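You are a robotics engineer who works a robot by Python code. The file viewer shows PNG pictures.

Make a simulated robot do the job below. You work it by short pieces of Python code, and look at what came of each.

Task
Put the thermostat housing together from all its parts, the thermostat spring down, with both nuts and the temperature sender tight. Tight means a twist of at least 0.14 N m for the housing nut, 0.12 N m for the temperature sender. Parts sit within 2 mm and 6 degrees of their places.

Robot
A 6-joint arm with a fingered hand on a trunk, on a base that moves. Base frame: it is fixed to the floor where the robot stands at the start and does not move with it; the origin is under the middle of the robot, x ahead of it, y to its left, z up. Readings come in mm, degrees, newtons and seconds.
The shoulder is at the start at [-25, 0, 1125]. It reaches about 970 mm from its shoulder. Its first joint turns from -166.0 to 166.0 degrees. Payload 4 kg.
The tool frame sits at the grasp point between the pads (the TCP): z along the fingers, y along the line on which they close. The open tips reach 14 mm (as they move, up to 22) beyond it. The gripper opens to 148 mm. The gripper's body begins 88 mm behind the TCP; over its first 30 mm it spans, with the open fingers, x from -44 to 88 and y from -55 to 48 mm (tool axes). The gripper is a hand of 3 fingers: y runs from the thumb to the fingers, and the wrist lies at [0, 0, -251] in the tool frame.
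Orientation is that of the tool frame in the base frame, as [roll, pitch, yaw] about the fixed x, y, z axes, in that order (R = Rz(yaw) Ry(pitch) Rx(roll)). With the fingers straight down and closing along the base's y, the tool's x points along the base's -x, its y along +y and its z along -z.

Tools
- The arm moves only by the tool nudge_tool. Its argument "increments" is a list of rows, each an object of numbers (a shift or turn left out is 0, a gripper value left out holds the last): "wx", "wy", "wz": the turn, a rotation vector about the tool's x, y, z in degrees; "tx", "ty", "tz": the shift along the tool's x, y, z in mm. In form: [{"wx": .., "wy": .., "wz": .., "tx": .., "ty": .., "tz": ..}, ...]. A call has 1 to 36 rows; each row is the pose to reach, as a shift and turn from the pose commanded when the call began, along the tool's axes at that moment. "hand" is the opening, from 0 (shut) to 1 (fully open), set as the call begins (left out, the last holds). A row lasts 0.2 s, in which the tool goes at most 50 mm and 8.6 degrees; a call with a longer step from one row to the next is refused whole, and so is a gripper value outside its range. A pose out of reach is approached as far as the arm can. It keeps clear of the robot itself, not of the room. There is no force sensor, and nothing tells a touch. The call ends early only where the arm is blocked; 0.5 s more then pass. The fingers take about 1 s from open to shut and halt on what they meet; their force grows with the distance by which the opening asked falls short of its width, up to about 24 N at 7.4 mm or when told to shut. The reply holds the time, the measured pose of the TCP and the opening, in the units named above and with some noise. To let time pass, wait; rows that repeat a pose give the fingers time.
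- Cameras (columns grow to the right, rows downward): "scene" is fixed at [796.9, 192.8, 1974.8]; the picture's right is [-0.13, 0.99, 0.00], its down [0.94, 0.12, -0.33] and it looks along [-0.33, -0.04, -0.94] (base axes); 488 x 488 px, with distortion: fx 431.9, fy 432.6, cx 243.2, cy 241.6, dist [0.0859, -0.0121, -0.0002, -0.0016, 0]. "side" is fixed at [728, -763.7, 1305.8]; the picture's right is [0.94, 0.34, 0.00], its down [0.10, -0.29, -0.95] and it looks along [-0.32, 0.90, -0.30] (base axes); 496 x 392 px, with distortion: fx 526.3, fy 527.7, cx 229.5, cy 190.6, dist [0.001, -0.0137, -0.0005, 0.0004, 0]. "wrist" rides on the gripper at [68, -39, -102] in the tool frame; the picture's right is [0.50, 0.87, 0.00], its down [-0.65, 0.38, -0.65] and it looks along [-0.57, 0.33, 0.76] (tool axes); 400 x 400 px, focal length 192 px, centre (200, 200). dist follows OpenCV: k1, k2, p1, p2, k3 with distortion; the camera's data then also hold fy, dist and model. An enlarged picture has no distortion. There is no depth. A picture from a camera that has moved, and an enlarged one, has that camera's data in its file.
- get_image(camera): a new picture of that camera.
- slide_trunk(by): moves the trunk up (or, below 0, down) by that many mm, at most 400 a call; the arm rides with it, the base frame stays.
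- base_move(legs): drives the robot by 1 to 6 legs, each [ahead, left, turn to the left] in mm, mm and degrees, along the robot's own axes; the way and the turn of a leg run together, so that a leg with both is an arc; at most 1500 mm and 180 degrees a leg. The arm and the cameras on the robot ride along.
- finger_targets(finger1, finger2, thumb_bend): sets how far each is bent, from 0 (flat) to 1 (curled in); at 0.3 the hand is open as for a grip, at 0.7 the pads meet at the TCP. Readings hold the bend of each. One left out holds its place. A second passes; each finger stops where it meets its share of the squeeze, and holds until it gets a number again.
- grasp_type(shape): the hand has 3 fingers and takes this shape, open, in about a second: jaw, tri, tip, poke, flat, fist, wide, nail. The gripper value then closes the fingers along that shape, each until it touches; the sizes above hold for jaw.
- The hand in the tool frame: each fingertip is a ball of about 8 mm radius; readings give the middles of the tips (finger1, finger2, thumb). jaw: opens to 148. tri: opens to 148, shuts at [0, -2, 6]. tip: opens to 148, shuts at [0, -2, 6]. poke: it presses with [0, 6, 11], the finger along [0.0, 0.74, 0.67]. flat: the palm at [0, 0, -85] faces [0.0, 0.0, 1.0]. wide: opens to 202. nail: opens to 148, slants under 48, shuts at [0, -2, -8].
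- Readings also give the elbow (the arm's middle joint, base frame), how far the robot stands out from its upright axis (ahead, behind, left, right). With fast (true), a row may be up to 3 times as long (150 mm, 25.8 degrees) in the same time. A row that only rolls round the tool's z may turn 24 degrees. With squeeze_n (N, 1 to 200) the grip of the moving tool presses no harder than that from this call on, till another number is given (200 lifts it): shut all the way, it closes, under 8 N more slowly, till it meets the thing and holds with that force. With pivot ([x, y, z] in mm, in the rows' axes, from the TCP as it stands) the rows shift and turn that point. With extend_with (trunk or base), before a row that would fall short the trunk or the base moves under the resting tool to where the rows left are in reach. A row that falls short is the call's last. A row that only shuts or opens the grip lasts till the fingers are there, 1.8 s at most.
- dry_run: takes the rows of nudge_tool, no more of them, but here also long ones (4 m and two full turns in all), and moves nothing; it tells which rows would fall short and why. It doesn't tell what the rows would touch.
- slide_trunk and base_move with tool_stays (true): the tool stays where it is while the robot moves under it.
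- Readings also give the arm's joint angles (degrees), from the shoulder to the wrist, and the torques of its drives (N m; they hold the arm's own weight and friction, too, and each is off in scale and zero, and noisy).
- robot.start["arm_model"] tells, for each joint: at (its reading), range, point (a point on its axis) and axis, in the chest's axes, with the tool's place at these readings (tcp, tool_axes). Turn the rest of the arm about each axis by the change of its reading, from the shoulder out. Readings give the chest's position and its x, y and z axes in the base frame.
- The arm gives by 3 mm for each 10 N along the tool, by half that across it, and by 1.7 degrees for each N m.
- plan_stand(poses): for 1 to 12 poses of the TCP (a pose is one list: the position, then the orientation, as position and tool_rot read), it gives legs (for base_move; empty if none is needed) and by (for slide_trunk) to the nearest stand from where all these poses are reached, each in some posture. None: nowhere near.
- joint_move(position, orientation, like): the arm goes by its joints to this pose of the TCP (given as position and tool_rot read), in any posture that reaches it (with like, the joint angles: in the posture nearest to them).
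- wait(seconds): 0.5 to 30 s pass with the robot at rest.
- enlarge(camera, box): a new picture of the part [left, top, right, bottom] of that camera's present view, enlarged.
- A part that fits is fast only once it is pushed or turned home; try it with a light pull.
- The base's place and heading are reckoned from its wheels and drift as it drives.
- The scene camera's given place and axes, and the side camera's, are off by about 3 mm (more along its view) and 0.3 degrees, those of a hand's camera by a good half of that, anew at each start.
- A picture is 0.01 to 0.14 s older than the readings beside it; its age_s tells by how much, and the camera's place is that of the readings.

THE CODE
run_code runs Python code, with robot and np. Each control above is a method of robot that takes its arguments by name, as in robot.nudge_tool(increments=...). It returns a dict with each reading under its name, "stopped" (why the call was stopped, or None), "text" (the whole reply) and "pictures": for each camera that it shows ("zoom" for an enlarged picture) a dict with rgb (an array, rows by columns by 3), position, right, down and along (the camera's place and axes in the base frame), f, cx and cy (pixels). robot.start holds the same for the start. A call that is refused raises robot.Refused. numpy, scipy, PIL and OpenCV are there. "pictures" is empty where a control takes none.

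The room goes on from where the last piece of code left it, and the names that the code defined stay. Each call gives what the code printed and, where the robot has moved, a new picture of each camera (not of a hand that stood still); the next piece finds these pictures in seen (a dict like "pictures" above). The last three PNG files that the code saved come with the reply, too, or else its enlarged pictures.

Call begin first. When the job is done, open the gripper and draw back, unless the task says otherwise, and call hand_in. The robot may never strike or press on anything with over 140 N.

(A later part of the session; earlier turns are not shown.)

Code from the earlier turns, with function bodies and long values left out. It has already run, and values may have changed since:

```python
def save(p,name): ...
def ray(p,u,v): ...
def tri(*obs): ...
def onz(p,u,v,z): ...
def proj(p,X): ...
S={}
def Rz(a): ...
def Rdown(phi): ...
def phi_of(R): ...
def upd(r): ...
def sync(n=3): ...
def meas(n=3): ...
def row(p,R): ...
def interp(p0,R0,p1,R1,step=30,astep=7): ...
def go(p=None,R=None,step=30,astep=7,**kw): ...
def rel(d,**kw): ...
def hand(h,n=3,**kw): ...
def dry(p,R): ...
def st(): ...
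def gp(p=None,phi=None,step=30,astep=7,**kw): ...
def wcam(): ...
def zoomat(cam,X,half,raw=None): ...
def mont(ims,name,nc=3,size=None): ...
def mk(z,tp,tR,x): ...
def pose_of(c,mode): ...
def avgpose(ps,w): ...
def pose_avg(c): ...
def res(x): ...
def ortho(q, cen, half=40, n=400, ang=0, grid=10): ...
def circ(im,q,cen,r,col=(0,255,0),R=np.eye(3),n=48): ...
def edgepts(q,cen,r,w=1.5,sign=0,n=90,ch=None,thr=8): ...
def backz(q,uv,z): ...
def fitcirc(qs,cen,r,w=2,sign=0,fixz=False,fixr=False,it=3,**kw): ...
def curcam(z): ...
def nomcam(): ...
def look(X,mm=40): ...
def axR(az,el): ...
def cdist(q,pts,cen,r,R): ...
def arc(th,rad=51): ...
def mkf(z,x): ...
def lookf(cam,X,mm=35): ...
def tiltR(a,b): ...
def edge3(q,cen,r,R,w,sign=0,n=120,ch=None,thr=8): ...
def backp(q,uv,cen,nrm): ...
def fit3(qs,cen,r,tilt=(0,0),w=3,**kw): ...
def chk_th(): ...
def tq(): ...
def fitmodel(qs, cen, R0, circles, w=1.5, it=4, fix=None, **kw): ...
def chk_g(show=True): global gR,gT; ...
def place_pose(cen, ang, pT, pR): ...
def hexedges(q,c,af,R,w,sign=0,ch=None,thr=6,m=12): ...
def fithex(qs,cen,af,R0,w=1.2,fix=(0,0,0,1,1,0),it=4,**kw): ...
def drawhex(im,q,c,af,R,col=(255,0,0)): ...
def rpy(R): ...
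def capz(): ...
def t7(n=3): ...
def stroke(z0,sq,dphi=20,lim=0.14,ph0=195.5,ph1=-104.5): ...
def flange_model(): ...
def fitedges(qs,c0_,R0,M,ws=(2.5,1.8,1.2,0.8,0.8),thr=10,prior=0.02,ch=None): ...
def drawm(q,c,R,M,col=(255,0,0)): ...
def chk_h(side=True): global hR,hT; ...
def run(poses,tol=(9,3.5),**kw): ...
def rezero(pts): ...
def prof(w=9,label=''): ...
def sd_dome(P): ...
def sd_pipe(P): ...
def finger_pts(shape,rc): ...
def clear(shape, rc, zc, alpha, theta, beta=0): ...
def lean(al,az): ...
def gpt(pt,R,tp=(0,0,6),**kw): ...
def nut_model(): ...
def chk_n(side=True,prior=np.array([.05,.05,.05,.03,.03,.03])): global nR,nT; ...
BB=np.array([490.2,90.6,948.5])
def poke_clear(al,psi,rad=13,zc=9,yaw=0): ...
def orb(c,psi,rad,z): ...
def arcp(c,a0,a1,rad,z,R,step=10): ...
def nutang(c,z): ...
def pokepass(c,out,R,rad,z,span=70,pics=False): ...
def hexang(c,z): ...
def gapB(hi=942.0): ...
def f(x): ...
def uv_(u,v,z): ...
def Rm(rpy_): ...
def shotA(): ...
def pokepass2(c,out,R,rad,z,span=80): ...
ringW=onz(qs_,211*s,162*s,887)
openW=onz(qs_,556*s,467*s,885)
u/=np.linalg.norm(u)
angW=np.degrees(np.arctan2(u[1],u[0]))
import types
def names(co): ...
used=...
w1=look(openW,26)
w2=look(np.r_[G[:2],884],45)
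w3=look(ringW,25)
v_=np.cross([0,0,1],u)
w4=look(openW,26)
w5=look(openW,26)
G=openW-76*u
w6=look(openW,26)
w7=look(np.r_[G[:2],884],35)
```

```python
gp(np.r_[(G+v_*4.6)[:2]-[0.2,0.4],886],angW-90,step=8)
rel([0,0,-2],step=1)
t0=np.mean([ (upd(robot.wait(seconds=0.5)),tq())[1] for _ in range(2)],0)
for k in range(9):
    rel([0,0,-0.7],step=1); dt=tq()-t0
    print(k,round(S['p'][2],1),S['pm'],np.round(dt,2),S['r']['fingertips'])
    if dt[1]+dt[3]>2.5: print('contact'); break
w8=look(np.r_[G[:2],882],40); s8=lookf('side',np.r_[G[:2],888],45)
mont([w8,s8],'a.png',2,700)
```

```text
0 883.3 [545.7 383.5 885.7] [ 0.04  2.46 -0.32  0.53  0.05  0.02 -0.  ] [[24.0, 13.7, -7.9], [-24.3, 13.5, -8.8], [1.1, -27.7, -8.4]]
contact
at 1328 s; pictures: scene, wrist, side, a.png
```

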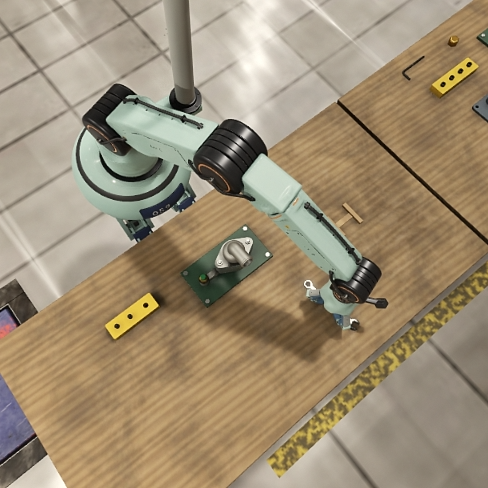

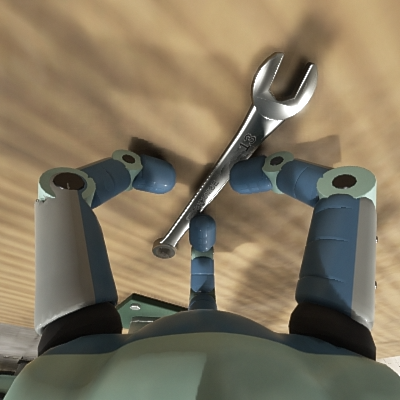

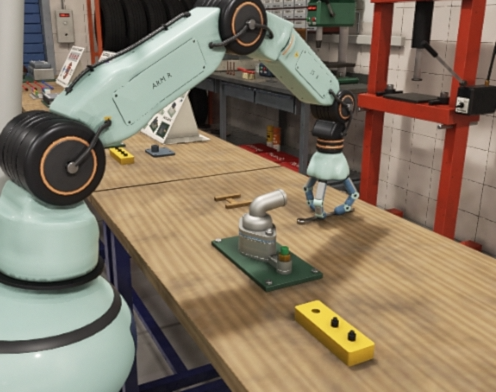

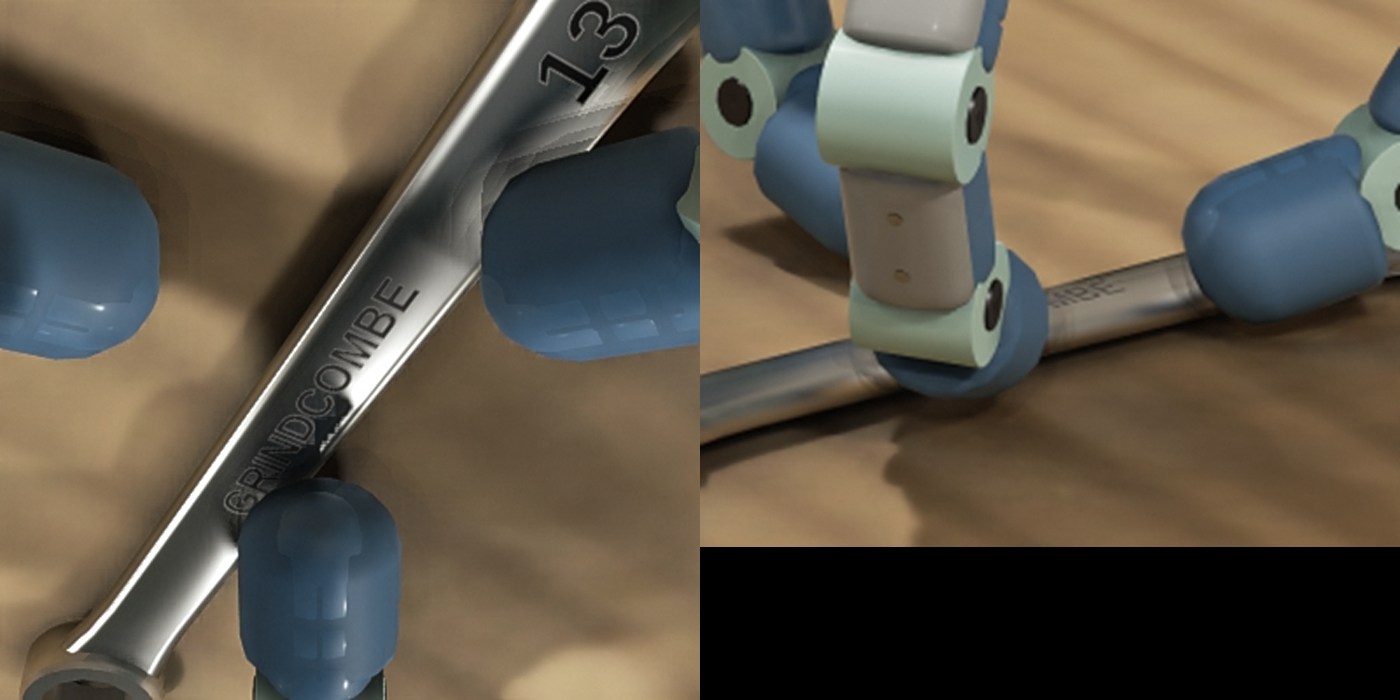

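```python
rel([0,0,6],step=3)
gp(np.r_[(G-v_*5.2)[:2]-[0.2,0.4],889],angW-90,step=5)
w8=look(np.r_[G[:2],882],40)
rel([0,0,-4.5],step=1.5)
t0=np.mean([ (upd(robot.wait(seconds=0.5)),tq())[1] for _ in range(2)],0)
for k in range(9):
    rel([0,0,-0.7],step=1); dt=tq()-t0
    print(k,round(S['p'][2],1),S['pm'],np.round(dt,2),S['r']['fingertips'])
    if dt[1]+dt[3]>2.5: print('contact'); break
w9=look(np.r_[G[:2],882],40); s8=lookf('side',np.r_[G[:2],888],45)
mont([ortho(w8,np.r_[G[:2],884],30,400,angW,5),w9,s8],'a.png',2,700)
```

```text
0 883.8 [553.9 378.6 882.2] [ 0.03  0.13 -0.04 -0.04  0.02 -0.05  0.02] [[24.8, 13.7, -7.7], [-24.5, 13.8, -8.3], [1.1, -27.7, -8.4]]
1 883.1 [554.  378.6 882.3] [-0.18 -0.09 -0.05 -0.13  0.02  0.04 -0.02] [[24.8, 13.7, -7.7], [-24.5, 13.8, -8.3], [1.1, -27.7, -8.4]]
2 882.4 [553.2 379.1 882.7] [-0.14  0.3   0.05 -0.12  0.02 -0.05  0.02] [[24.8, 13.7, -7.7], [-24.5, 13.8, -8.3], [1.1, -27.7, -8.4]]
3 881.7 [554.6 378.2 880.6] [ 0.01  0.02  0.16 -0.17  0.01 -0.07 -0.02] [[24.8, 13.7, -7.7], [-24.5, 13.8, -8.3], [1.1, -27.7, -8.4]]
4 881.0 [553.4 378.6 880. ] [-0.02  0.04  0.01  0.04 -0.03 -0.04 -0.01] [[24.2, 14.0, -7.4], [-24.5, 13.8, -8.3], [1.1, -27.7, -8.4]]
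5 880.3 [553.4 378.6 880.1] [0.08 0.02 0.01 0.17 0.01 0.01 0.  ] [[24.2, 14.0, -7.4], [-24.5, 13.8, -8.3], [1.1, -27.7, -8.4]]
6 879.6 [553.5 378.7 879.6] [-0.15  1.2  -0.01  0.38 -0.05  0.03  0.04] [[23.9, 13.7, -9.0], [-24.5, 13.8, -8.3], [1.1, -27.7, -8.4]]
7 878.9 [553.9 379.  880.2] [ 0.14  2.59  0.02  1.37 -0.02  0.04  0.  ] [[23.9, 13.7, -9.0], [-23.9, 14.3, -8.5], [1.1, -27.7, -8.4]]
contact
at 1335 s; pictures: scene, wrist, side, a.png
```

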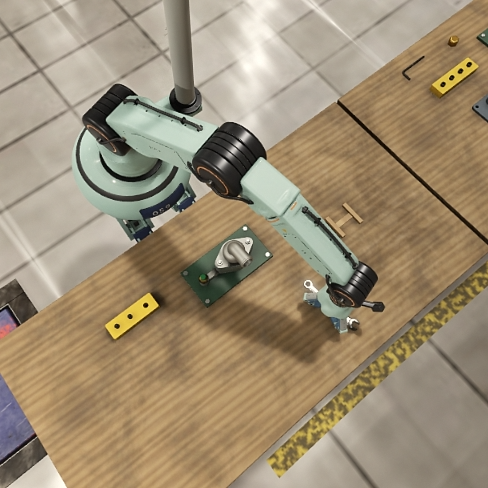

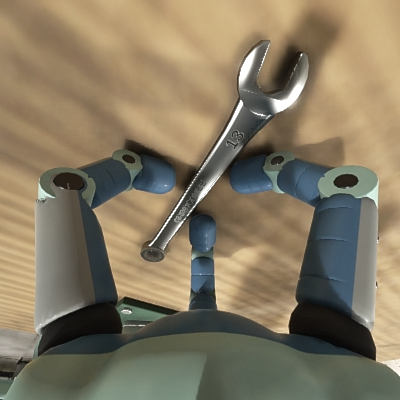

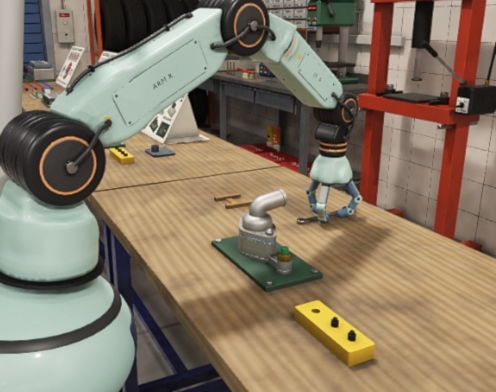

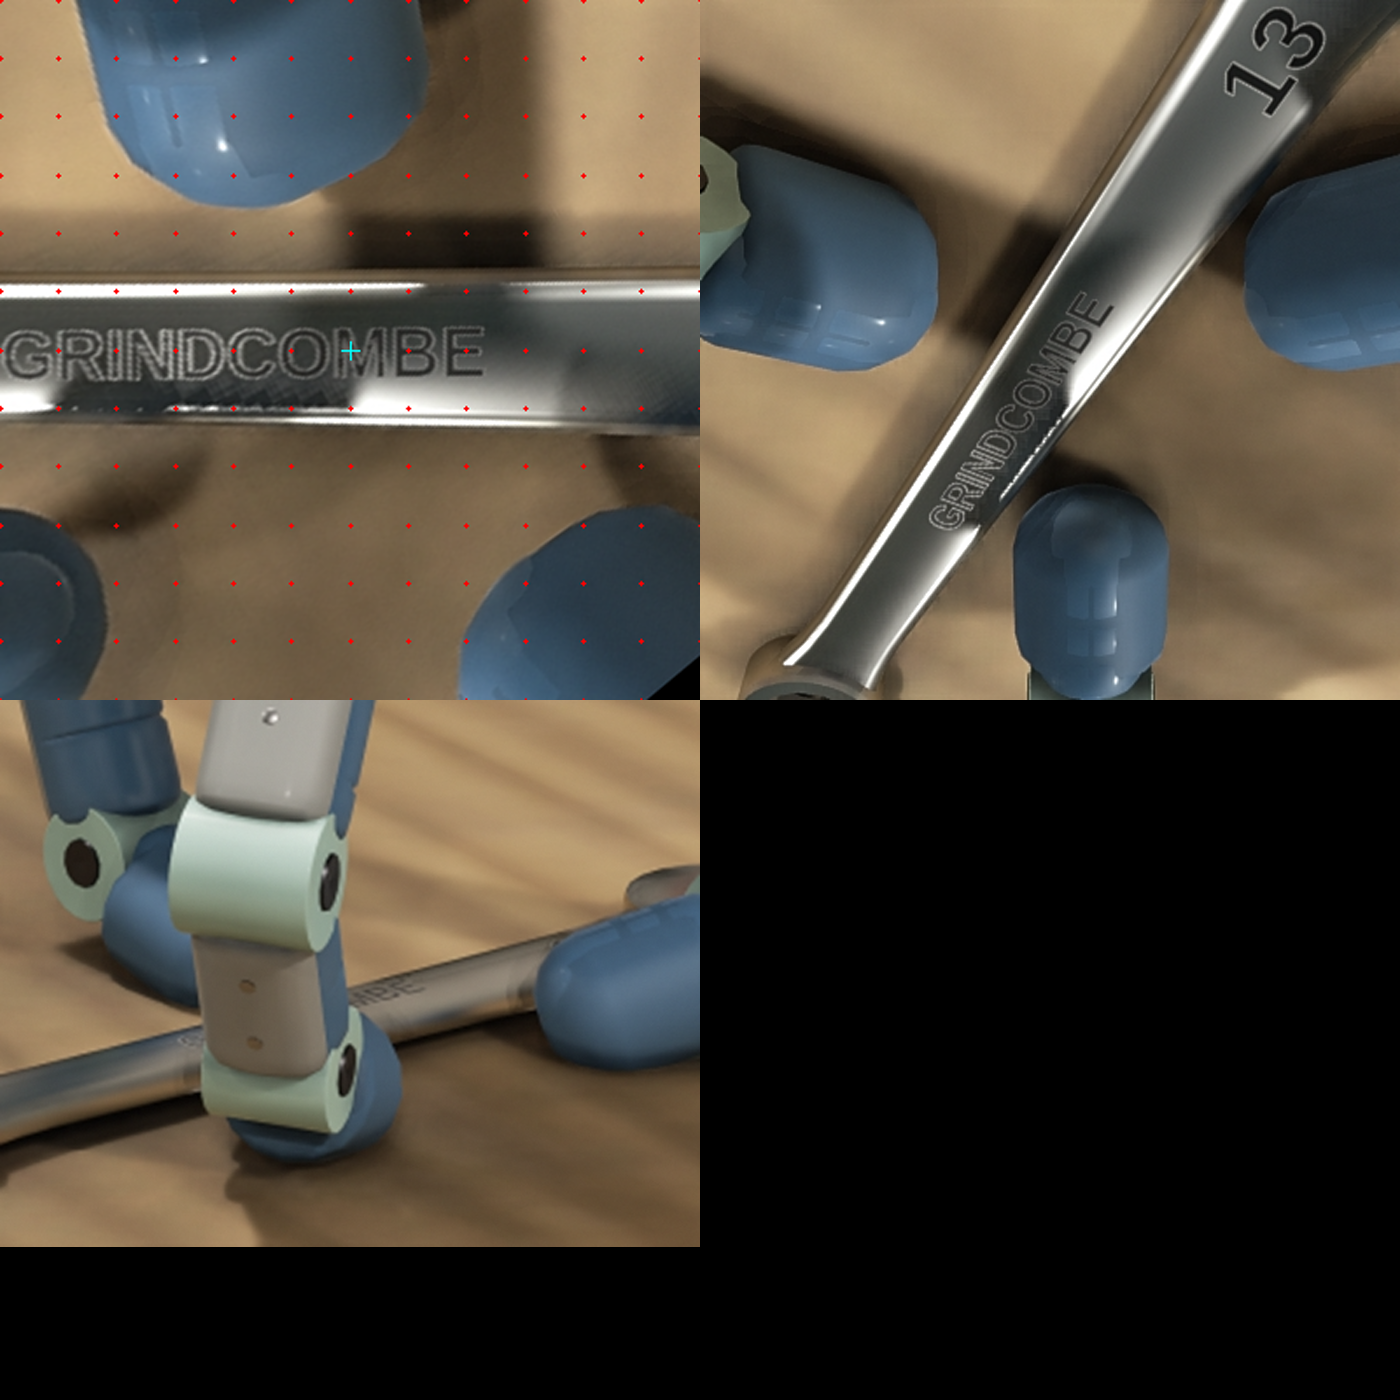

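```python
rel([0,0,0.4],step=1)
PG=S['p'].copy(); RG=S['R'].copy()
hand(0,n=8,squeeze_n=5); print(S['r']['opening'],S['r']['fingertips'],tq()-t0)
upd(robot.wait(seconds=1)); print(S['r']['opening'],S['r']['fingertips'],tq()-t0)
w9=look(np.r_[G[:2],882],40); s8=lookf('side',np.r_[G[:2],888],100); w10=look(openW,26)
mont([w9,s8,ortho(w10,np.r_[openW[:2],884.5],24,400,angW,5)],'a.png',2,700)
```

```text
9.5 [[7.4, 5.3, -9.2], [-5.9, 5.4, -8.2], [0.1, -19.8, -7.3]] [-0.17  2.65  0.18  1.14  0.11 -0.11 -0.05]
9.9 [[7.4, 5.3, -9.2], [-5.9, 5.4, -8.2], [0.1, -19.8, -7.3]] [ 0.19  3.   -0.07  1.12 -0.06  0.   -0.01]
at 1338 s; pictures: scene, wrist, side, a.png
```

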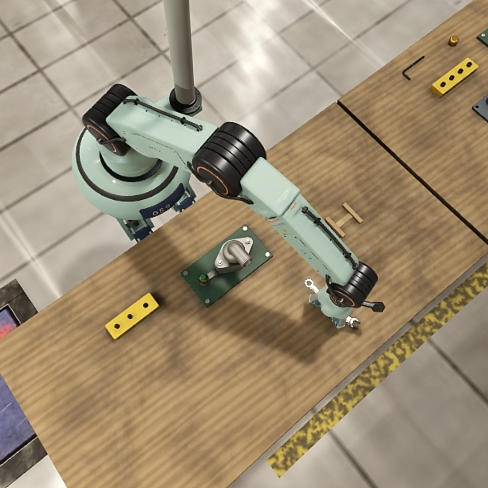

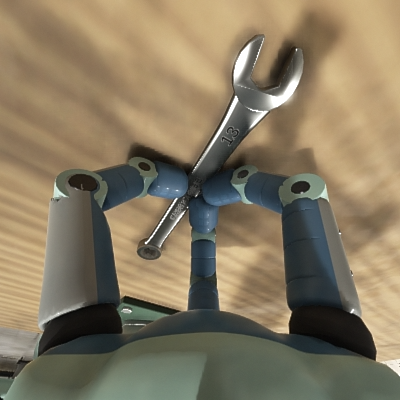

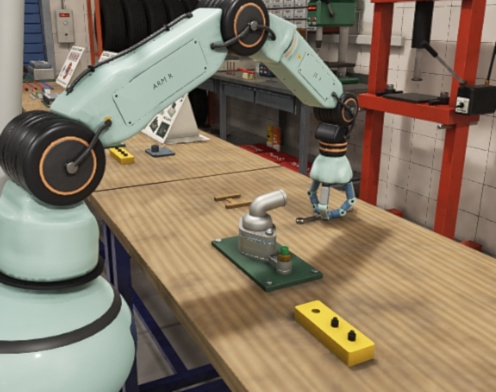

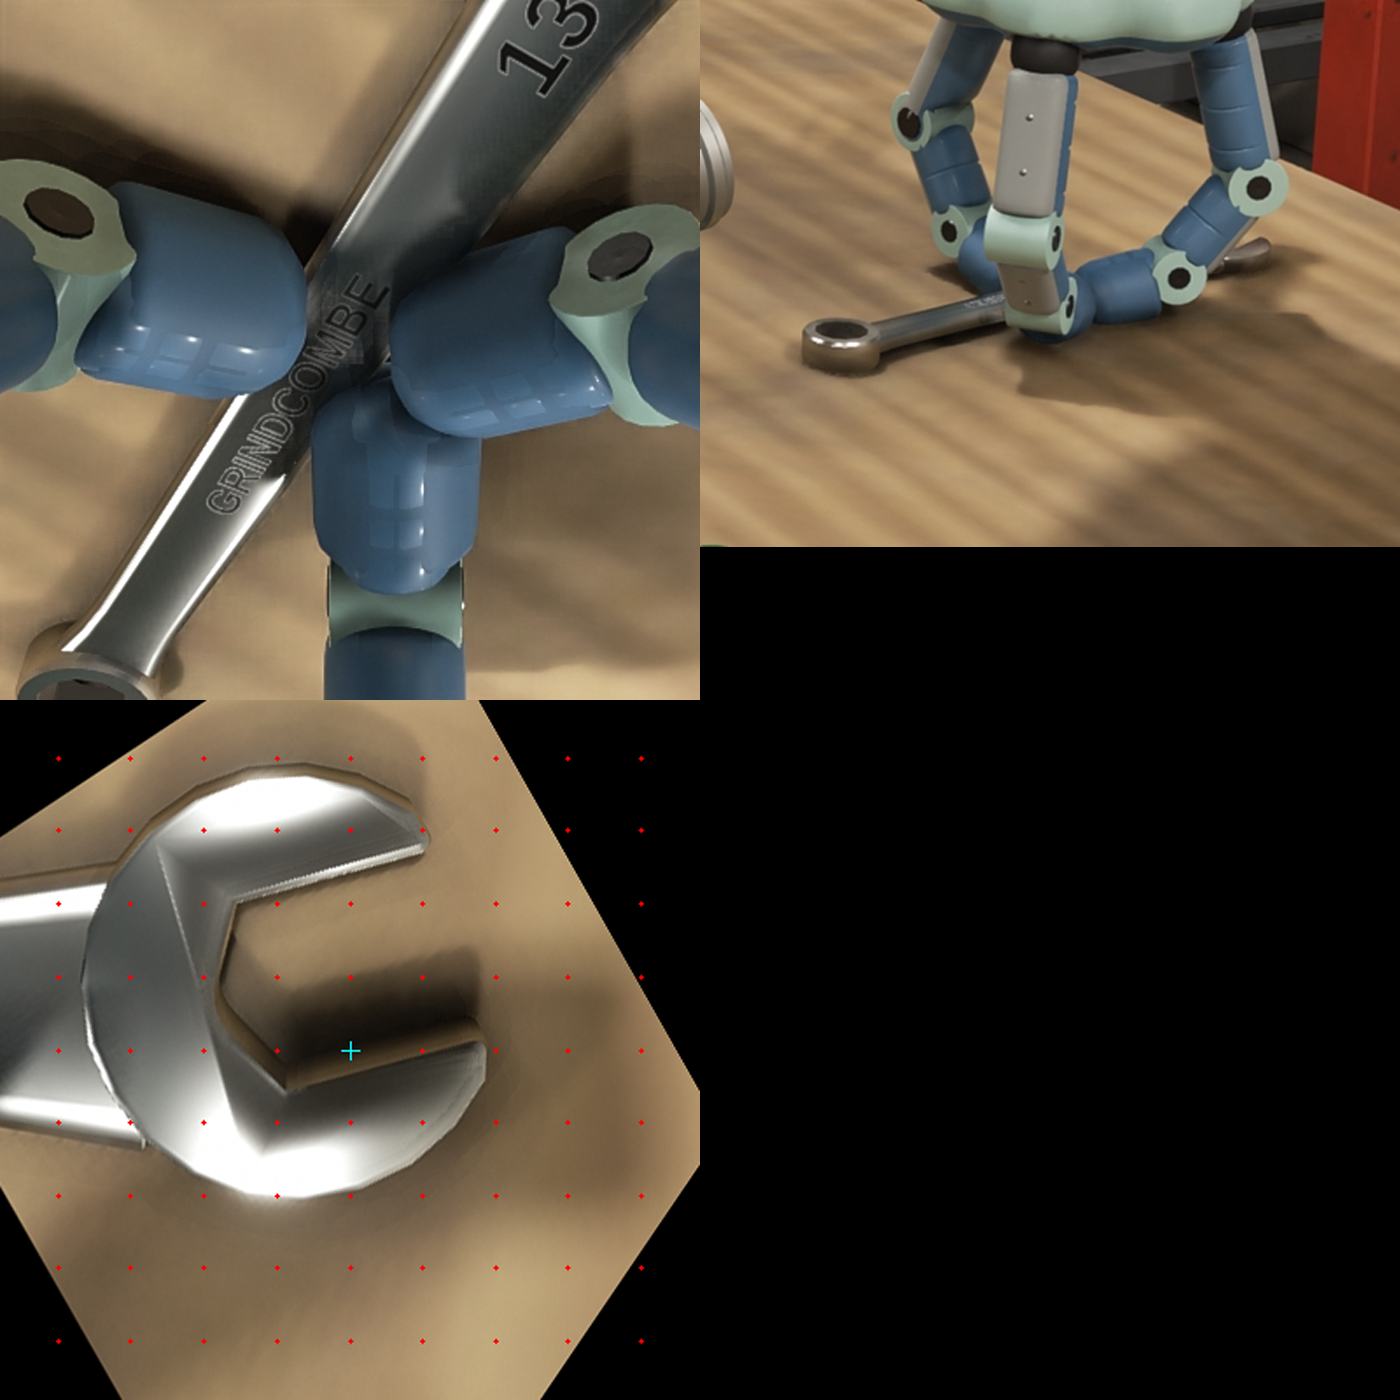

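```python
rel([0,0,6],step=3); print(S['r']['opening'],S['r']['fingertips'],tq()-t0)
s8=lookf('side',np.r_[G[:2],888],100); w10=look(openW+[0,0,6],26)
upd(robot.wait(seconds=3)); print(S['r']['opening'],S['r']['fingertips'],tq()-t0)
s9=lookf('side',np.r_[G[:2],888],100); w11=look(openW+[0,0,6],26)
mont([s8,s9,ortho(w10,np.r_[openW[:2],890],24,400,angW,5),ortho(w11,np.r_[openW[:2],890],24,400,angW,5)],'a.png',2,700)
```

```text
9.3 [[7.4, 5.3, -9.2], [-5.8, 3.7, -8.1], [0.9, -18.9, -8.4]] [-0.38  0.04 -0.02 -0.46 -0.06  0.01  0.04]
9.3 [[7.4, 5.3, -9.2], [-5.8, 3.7, -8.1], [0.9, -18.9, -8.4]] [ 0.07 -0.25 -0.04 -0.27  0.04  0.    0.  ]
at 1342 s; pictures: scene, wrist, side, a.png
```

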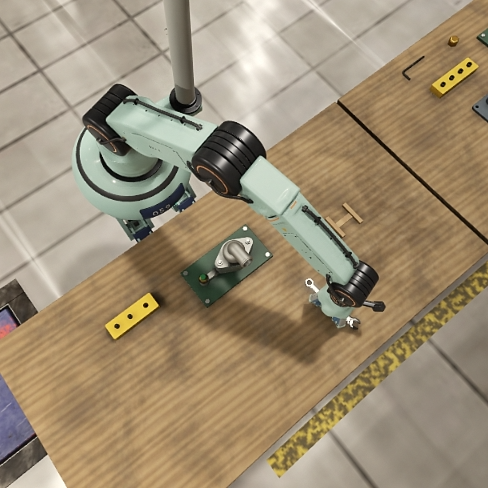

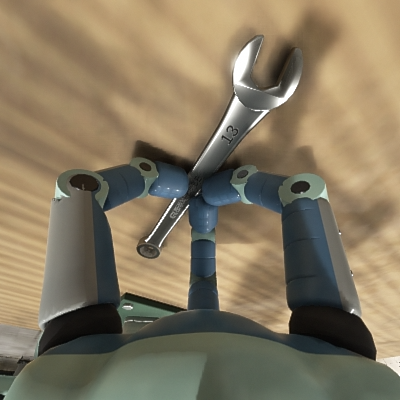

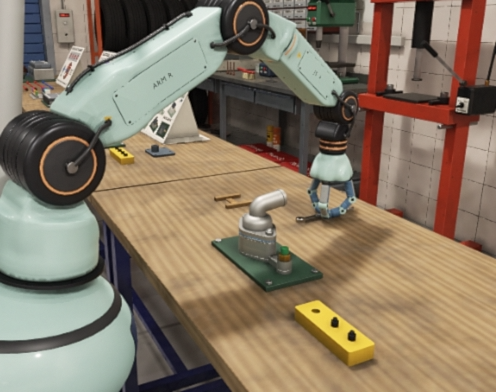

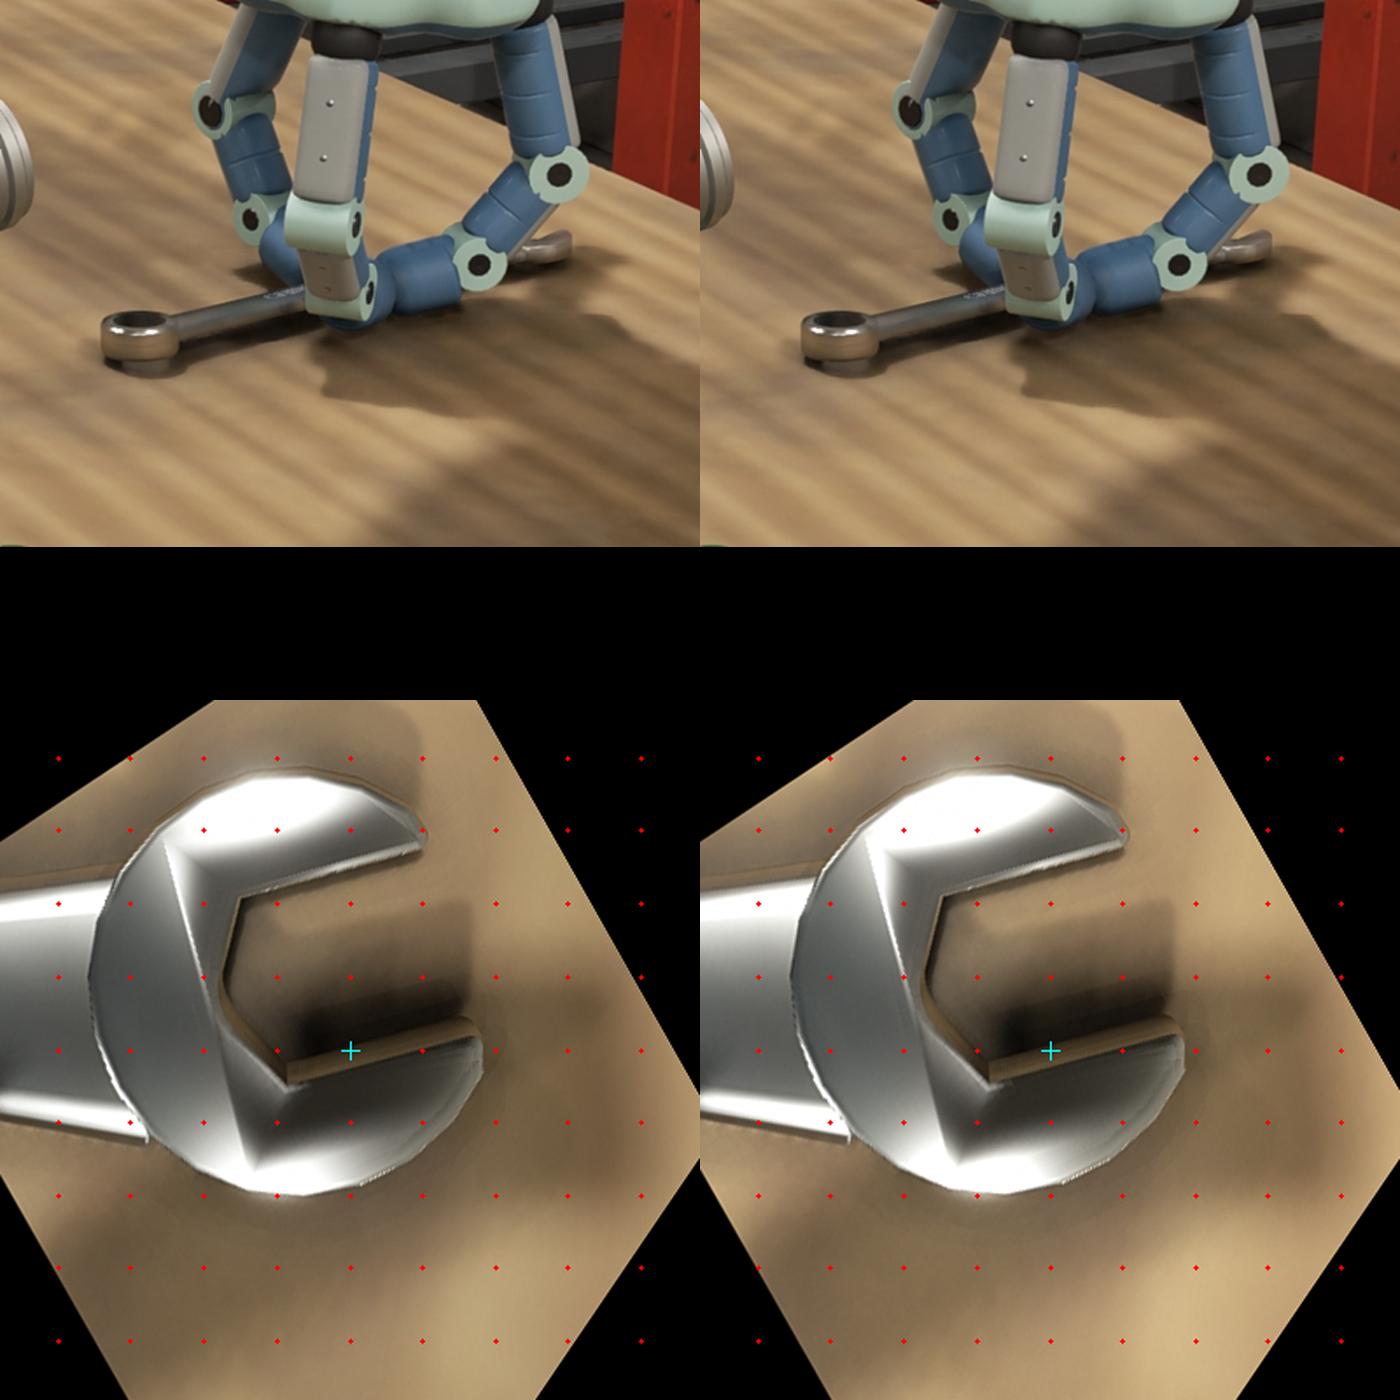

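```python
ims=[];ss=[]
for sq in (10,18):
    hand(0,n=6,squeeze_n=sq); upd(robot.wait(seconds=2)); print(sq,S['r']['opening'],S['r']['fingertips'],np.round(tq()-t0,2))
    ss.append(lookf('side',np.r_[G[:2],888],100)); w10=look(openW+[0,0,6],26); ims.append(ortho(w10,np.r_[openW[:2],889],24,400,angW,5))
mont(ss+ims,'a.png',2,700)
```

```text
10 9.3 [[7.4, 5.3, -9.2], [-5.8, 3.7, -8.1], [0.9, -18.9, -8.4]] [ 0.01 -0.27  0.02 -0.19  0.02  0.01 -0.01]
18 9.3 [[7.4, 5.3, -9.2], [-5.8, 3.7, -8.1], [0.9, -18.9, -8.4]] [ 0.02 -0.39  0.01 -0.03  0.04  0.   -0.01]
at 1349 s; pictures: scene, wrist, side, a.png
```

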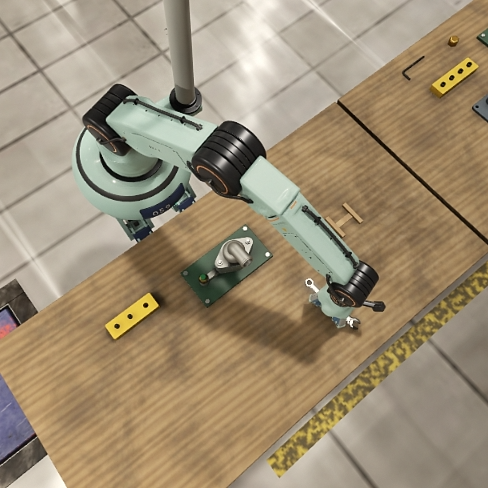

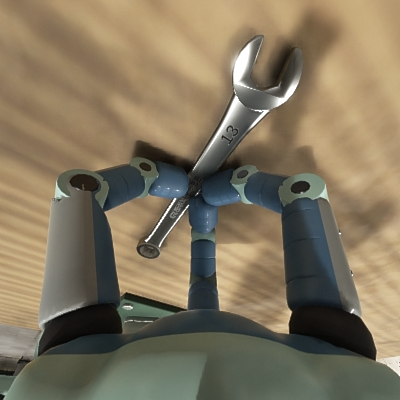

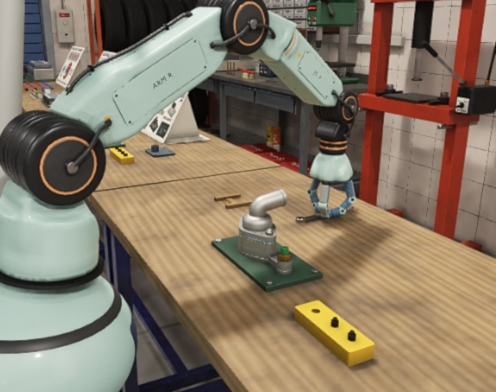

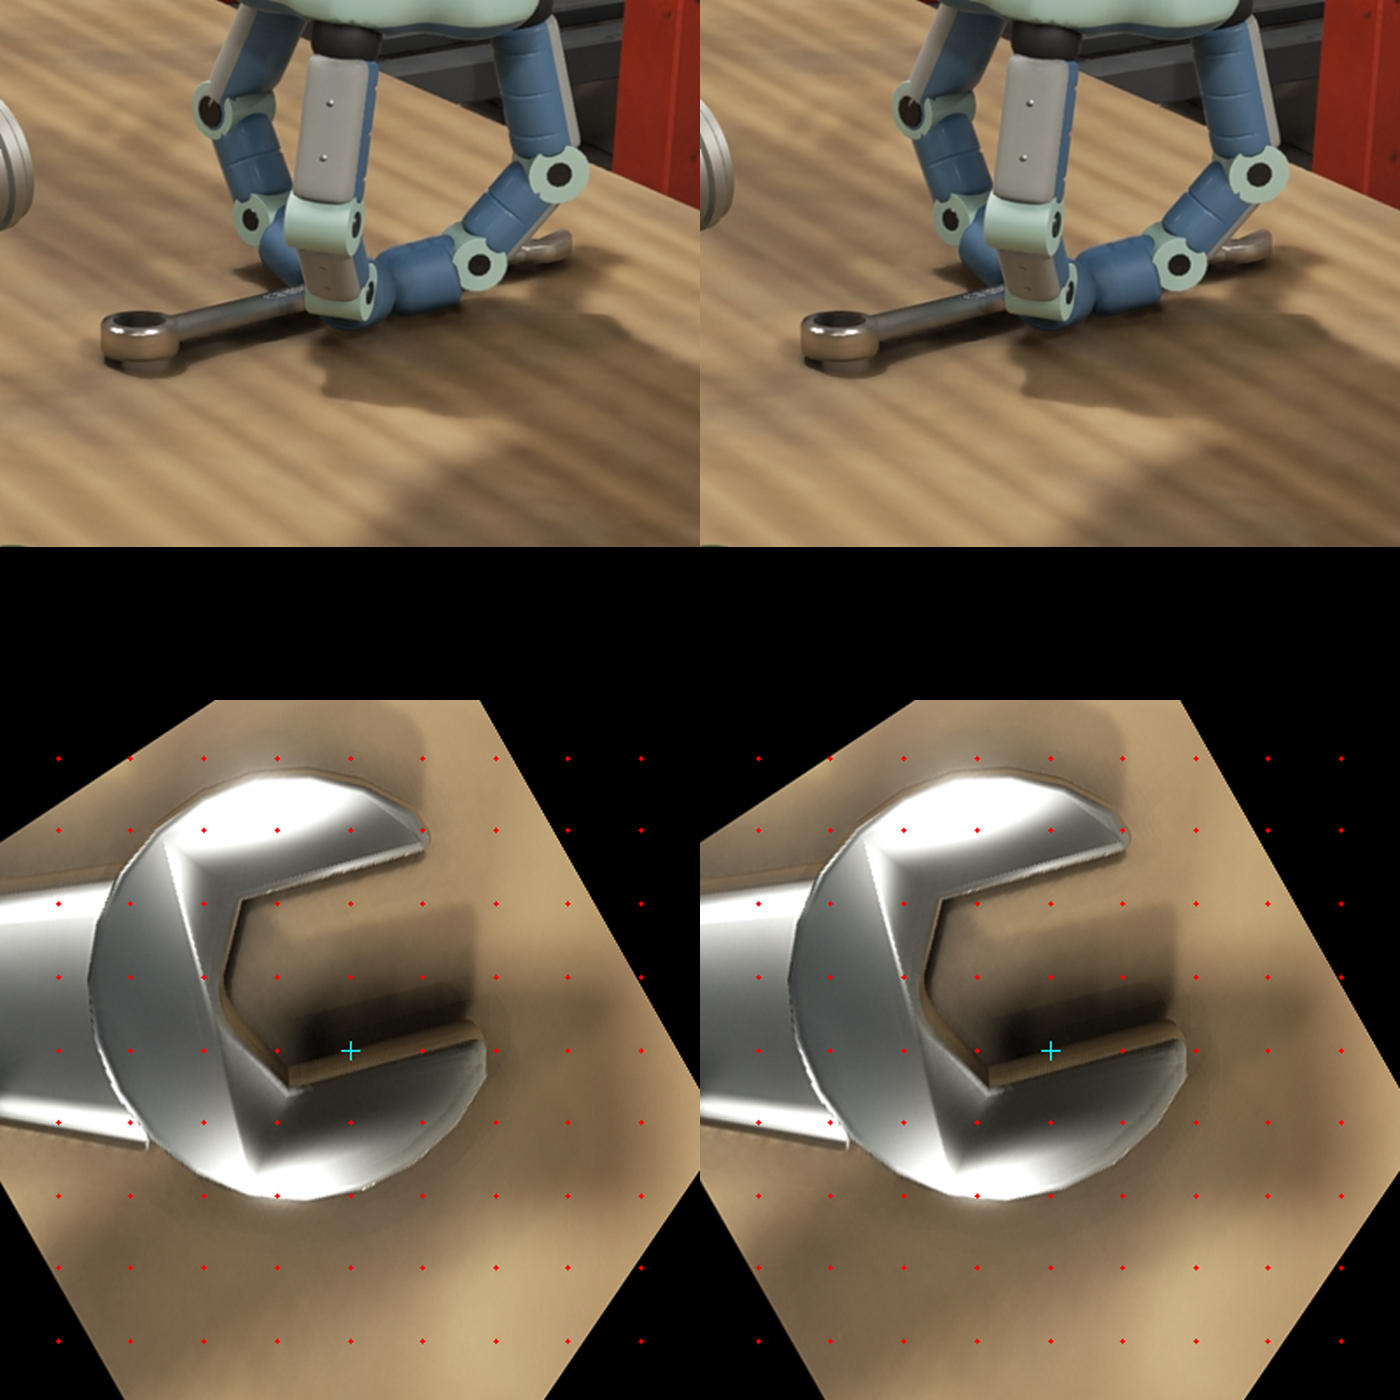

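```python
def wmodel(ringc=None,ro=10.2):
    P=[];N=[]
    for a_ in np.arange(42,319,6):
        if 125<a_<205: continue   # where the handle joins
        e=np.array([np.cos(np.radians(a_)),np.sin(np.radians(a_)),0]); P.append(14.65*e); N.append(e)
    for s_ in (1,-1):
        for x_ in np.arange(-2,10,0.8): P.append([x_,s_*6.75,0]); N.append([0,-s_,0])
        a_=np.array([-2.64,s_*6.75,0]); b_=np.array([-5.5,s_*1.1,0]); t_=(b_-a_)/np.linalg.norm(b_-a_); n_=np.array([-t_[1],t_[0],0])*s_
        for f_ in np.linspace(.12,.88,7): P.append(a_+(b_-a_)*f_); N.append(n_)
    if ringc is not None:
        for a_ in np.arange(0,360,10):
            e=np.array([np.cos(np.radians(a_)),np.sin(np.radians(a_)),0]); P.append(ringc+ro*e); N.append(e)
    return np.array(P,float),np.array(N,float),-np.ones(len(P))
def chroma(q):
    f=q['rgb'].astype(np.float32); g=np.clip(400*(f[...,2]+6)/(f[...,0]+6)-160,0,255); return dict(q,rgb=np.repeat(g[...,None],3,2).astype(np.uint8))
WM=wmodel()
cW=openW-3.7*u+0.9*v_; cW[2]=884.5; RW=Rz(angW+15)
ims=[]
for w_ in (w1,w4,w6):
    c_,R_,e_,n_=fitedges([chroma(w_)],cW,RW,WM,ws=(1.5,1.0,0.7,0.5),prior=np.array([.01,.01,.01,.01,.01,.01]))
    print(c_,rpy(R_),e_,n_); ims.append(drawm(w_,c_,R_,WM))
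c_,R_,e_,n_=fitedges([chroma(w10)],cW+3.3*v_+[0,0,4],RW,WM,ws=(1.5,1.0,0.7,0.5),prior=np.array([.01,.01,.01,.01,.01,.01]))
print('held',c_,rpy(R_),e_,n_); ims.append(drawm(w10,c_,R_,WM))
mont(ims,'a.png',2,700)
```

```text
[592.01 438.49 884.31] [ 0.51 -0.09 69.09] 0.057050573921659437 [77]
[591.48 437.96 883.39] [ 0.28  0.43 69.36] 0.07091259810441214 [77]
[591.5  438.87 883.73] [-0.71  0.02 67.89] 0.07441748611150892 [76]
held [589.59 440.89 885.89] [-5.06  2.29 67.24] 0.10670450537083906 [76]
at 1349 s; pictures: a.png
```

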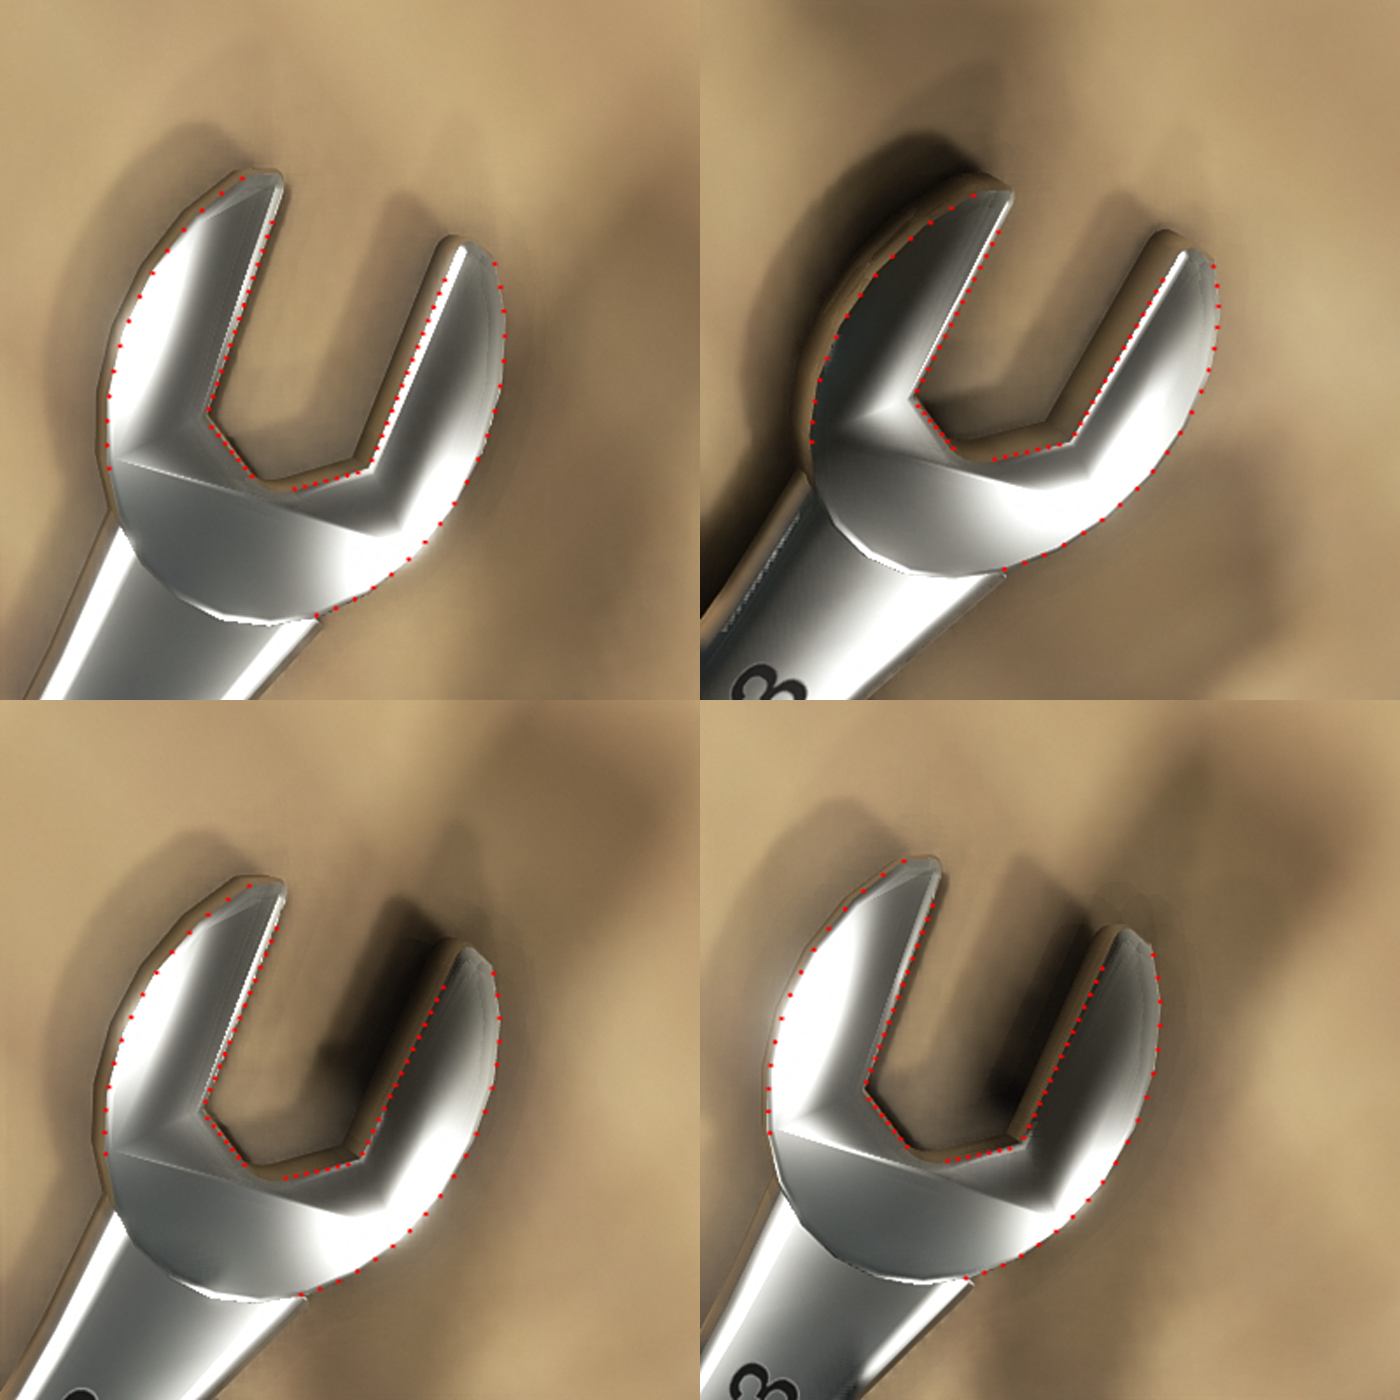

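```python
wT=w10['aR'].T@(c_-w10['ap']); wR=w10['aR'].T@R_
def chk_w(prior=np.array([.01,.01,.01,.01,.01,.01]),ws=(1.5,1.0,0.7,0.5),mm=24,store=True):
    global wT,wR
    q=look(S['p']+S['R']@wT,mm)
    c,R,e,n=fitedges([chroma(q)],q['ap']+q['aR']@wT,q['aR']@wR,WM,ws=ws,prior=prior)
    T_=q['aR'].T@(c-q['ap']); R_=q['aR'].T@R
    print('in hand',T_,rpy(np.diag([1,-1,-1])@R_),'world',c,rpy(R),round(e,2),n,'open',S['r']['opening'])
    if store: wT,wR=T_,R_
    return q,c,R
ims=[]
rel([0,0,8],step=4); q,c_,R_=chk_w(); ims.append(drawm(q,c_,R_,WM))
rel([0,0,16],step=8); q,c_,R_=chk_w(); ims.append(drawm(q,c_,R_,WM))
upd(robot.wait(seconds=3)); q,c_,R_=chk_w()
s8=lookf('side',np.r_[G[:2],908],100); s9=lookf('side',ringW+[-2,2,26],22); 
mont(ims+[s8,s9],'a.png',2,700)
```

```text
in hand [71.54 -8.77 -2.67] [-4.19 -0.31 14.7 ] world [589.77 440.47 895.33] [-3.95 -0.15 67.99] 0.08 [76] open 9.3
in hand [71.56 -8.76 -2.67] [-4.31 -0.05 14.71] world [589.1  439.84 911.75] [-4.08  0.13 67.91] 0.09 [76] open 9.3
in hand [71.58 -8.75 -2.63] [-4.4   0.29 14.56] world [589.11 439.86 911.44] [-4.24  0.53 67.76] 0.11 [76] open 9.3
at 1353 s; pictures: scene, wrist, side, a.png
```

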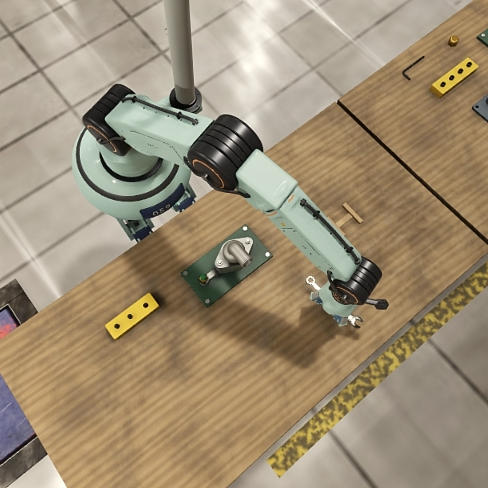

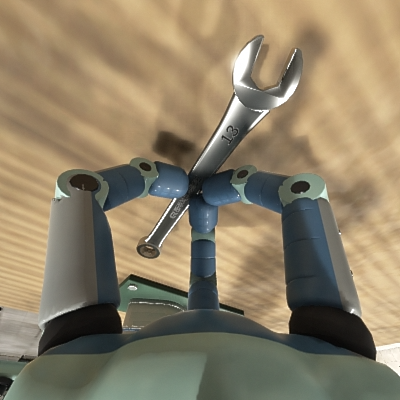

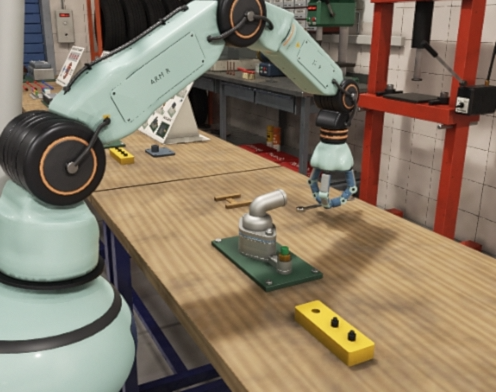

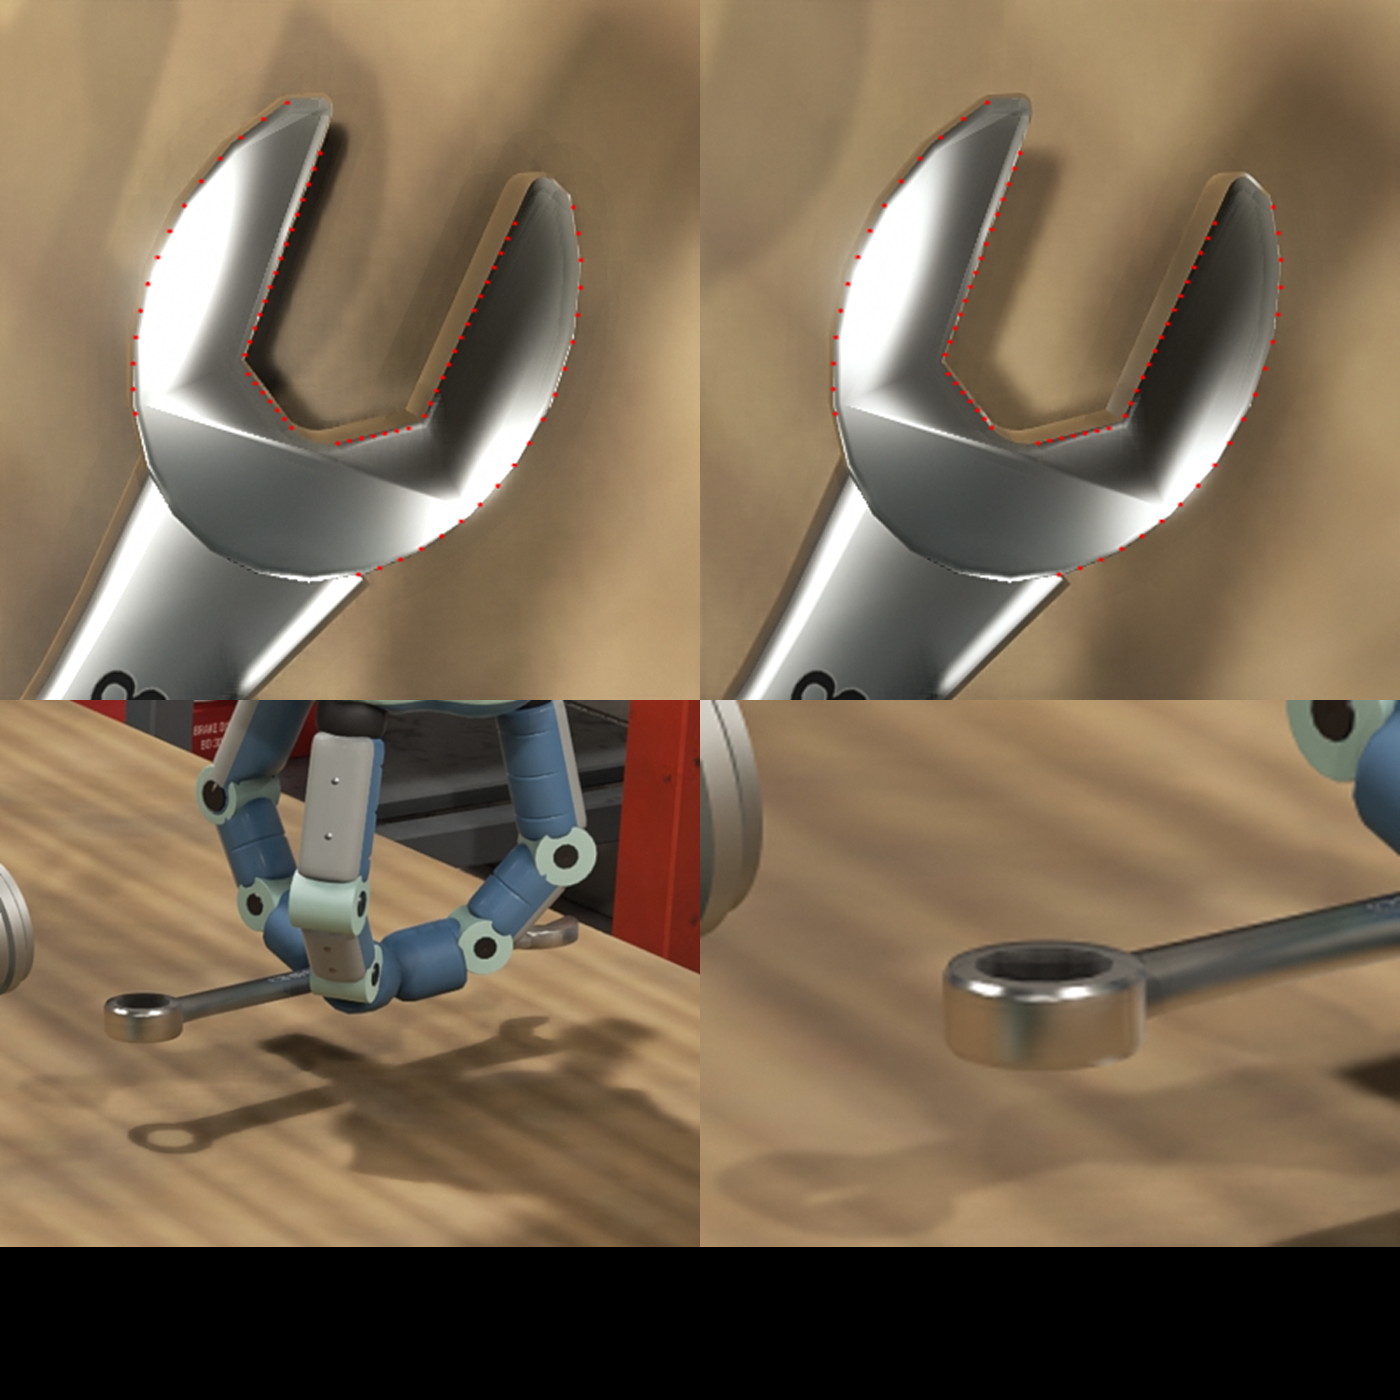

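```python
OFFW=np.array([0.3,0.4,0.2])
def wpose(c,J,back=0.,ztop=944.8,lat=0.):
    Rw=Rz(J); o=np.r_[c[:2],ztop]-(3+back)*Rw[:,0]+lat*Rw[:,1]
    R=Rw@wR.T
    return o-R@wT-OFFW,R
p1,R1=wpose(BB,173,60,955)
print(p1,phi_of(R1))
gp([630,200,920],10,step=16,astep=4)
gp([635,80,935],68,step=16,astep=4)
go(p1,R1,step=10,astep=2)
q,c_,R_=chk_w()
st(); print(q['ap']-S['p'])
p1,R1=wpose(BB,173,22,955); go(p1,R1,step=8,astep=2)
q2=look(np.r_[BB[:2],944.5]-Rz(173)[:,0]*10,32)
im=drawm(q2,q2['ap']+q2['aR']@wT,q2['aR']@wR,WM); circ(im,q2,BB,3.0)
mont([drawm(q,c_,R_,WM),im,lookf('side',BB+[15,0,0],45)],'a.png',2,700)
```

```text
[622.18  64.16 952.56] 68.40109072147565
in hand [71.51 -8.1  -1.22] [-12.92   2.11  14.1 ] world [553.03  83.42 954.17] [ -8.45   1.67 172.7 ] 0.07 [52] open 9.2
pos [622.8  64.8 954. ] err [0.62 0.64 1.44] rerr [-0.07  0.28  0.03] phi 68.5 open 9.2 tips [[7.4, 5.3, -9.2], [-5.8, 3.7, -8.1], [0.3, -19.2, -8.0]] q [12.3, 20.5, 0.0, 110.7, -2.2, 44.6, -34.7]
[0.32 0.45 0.61]
at 1362 s; pictures: scene, wrist, side, a.png
```

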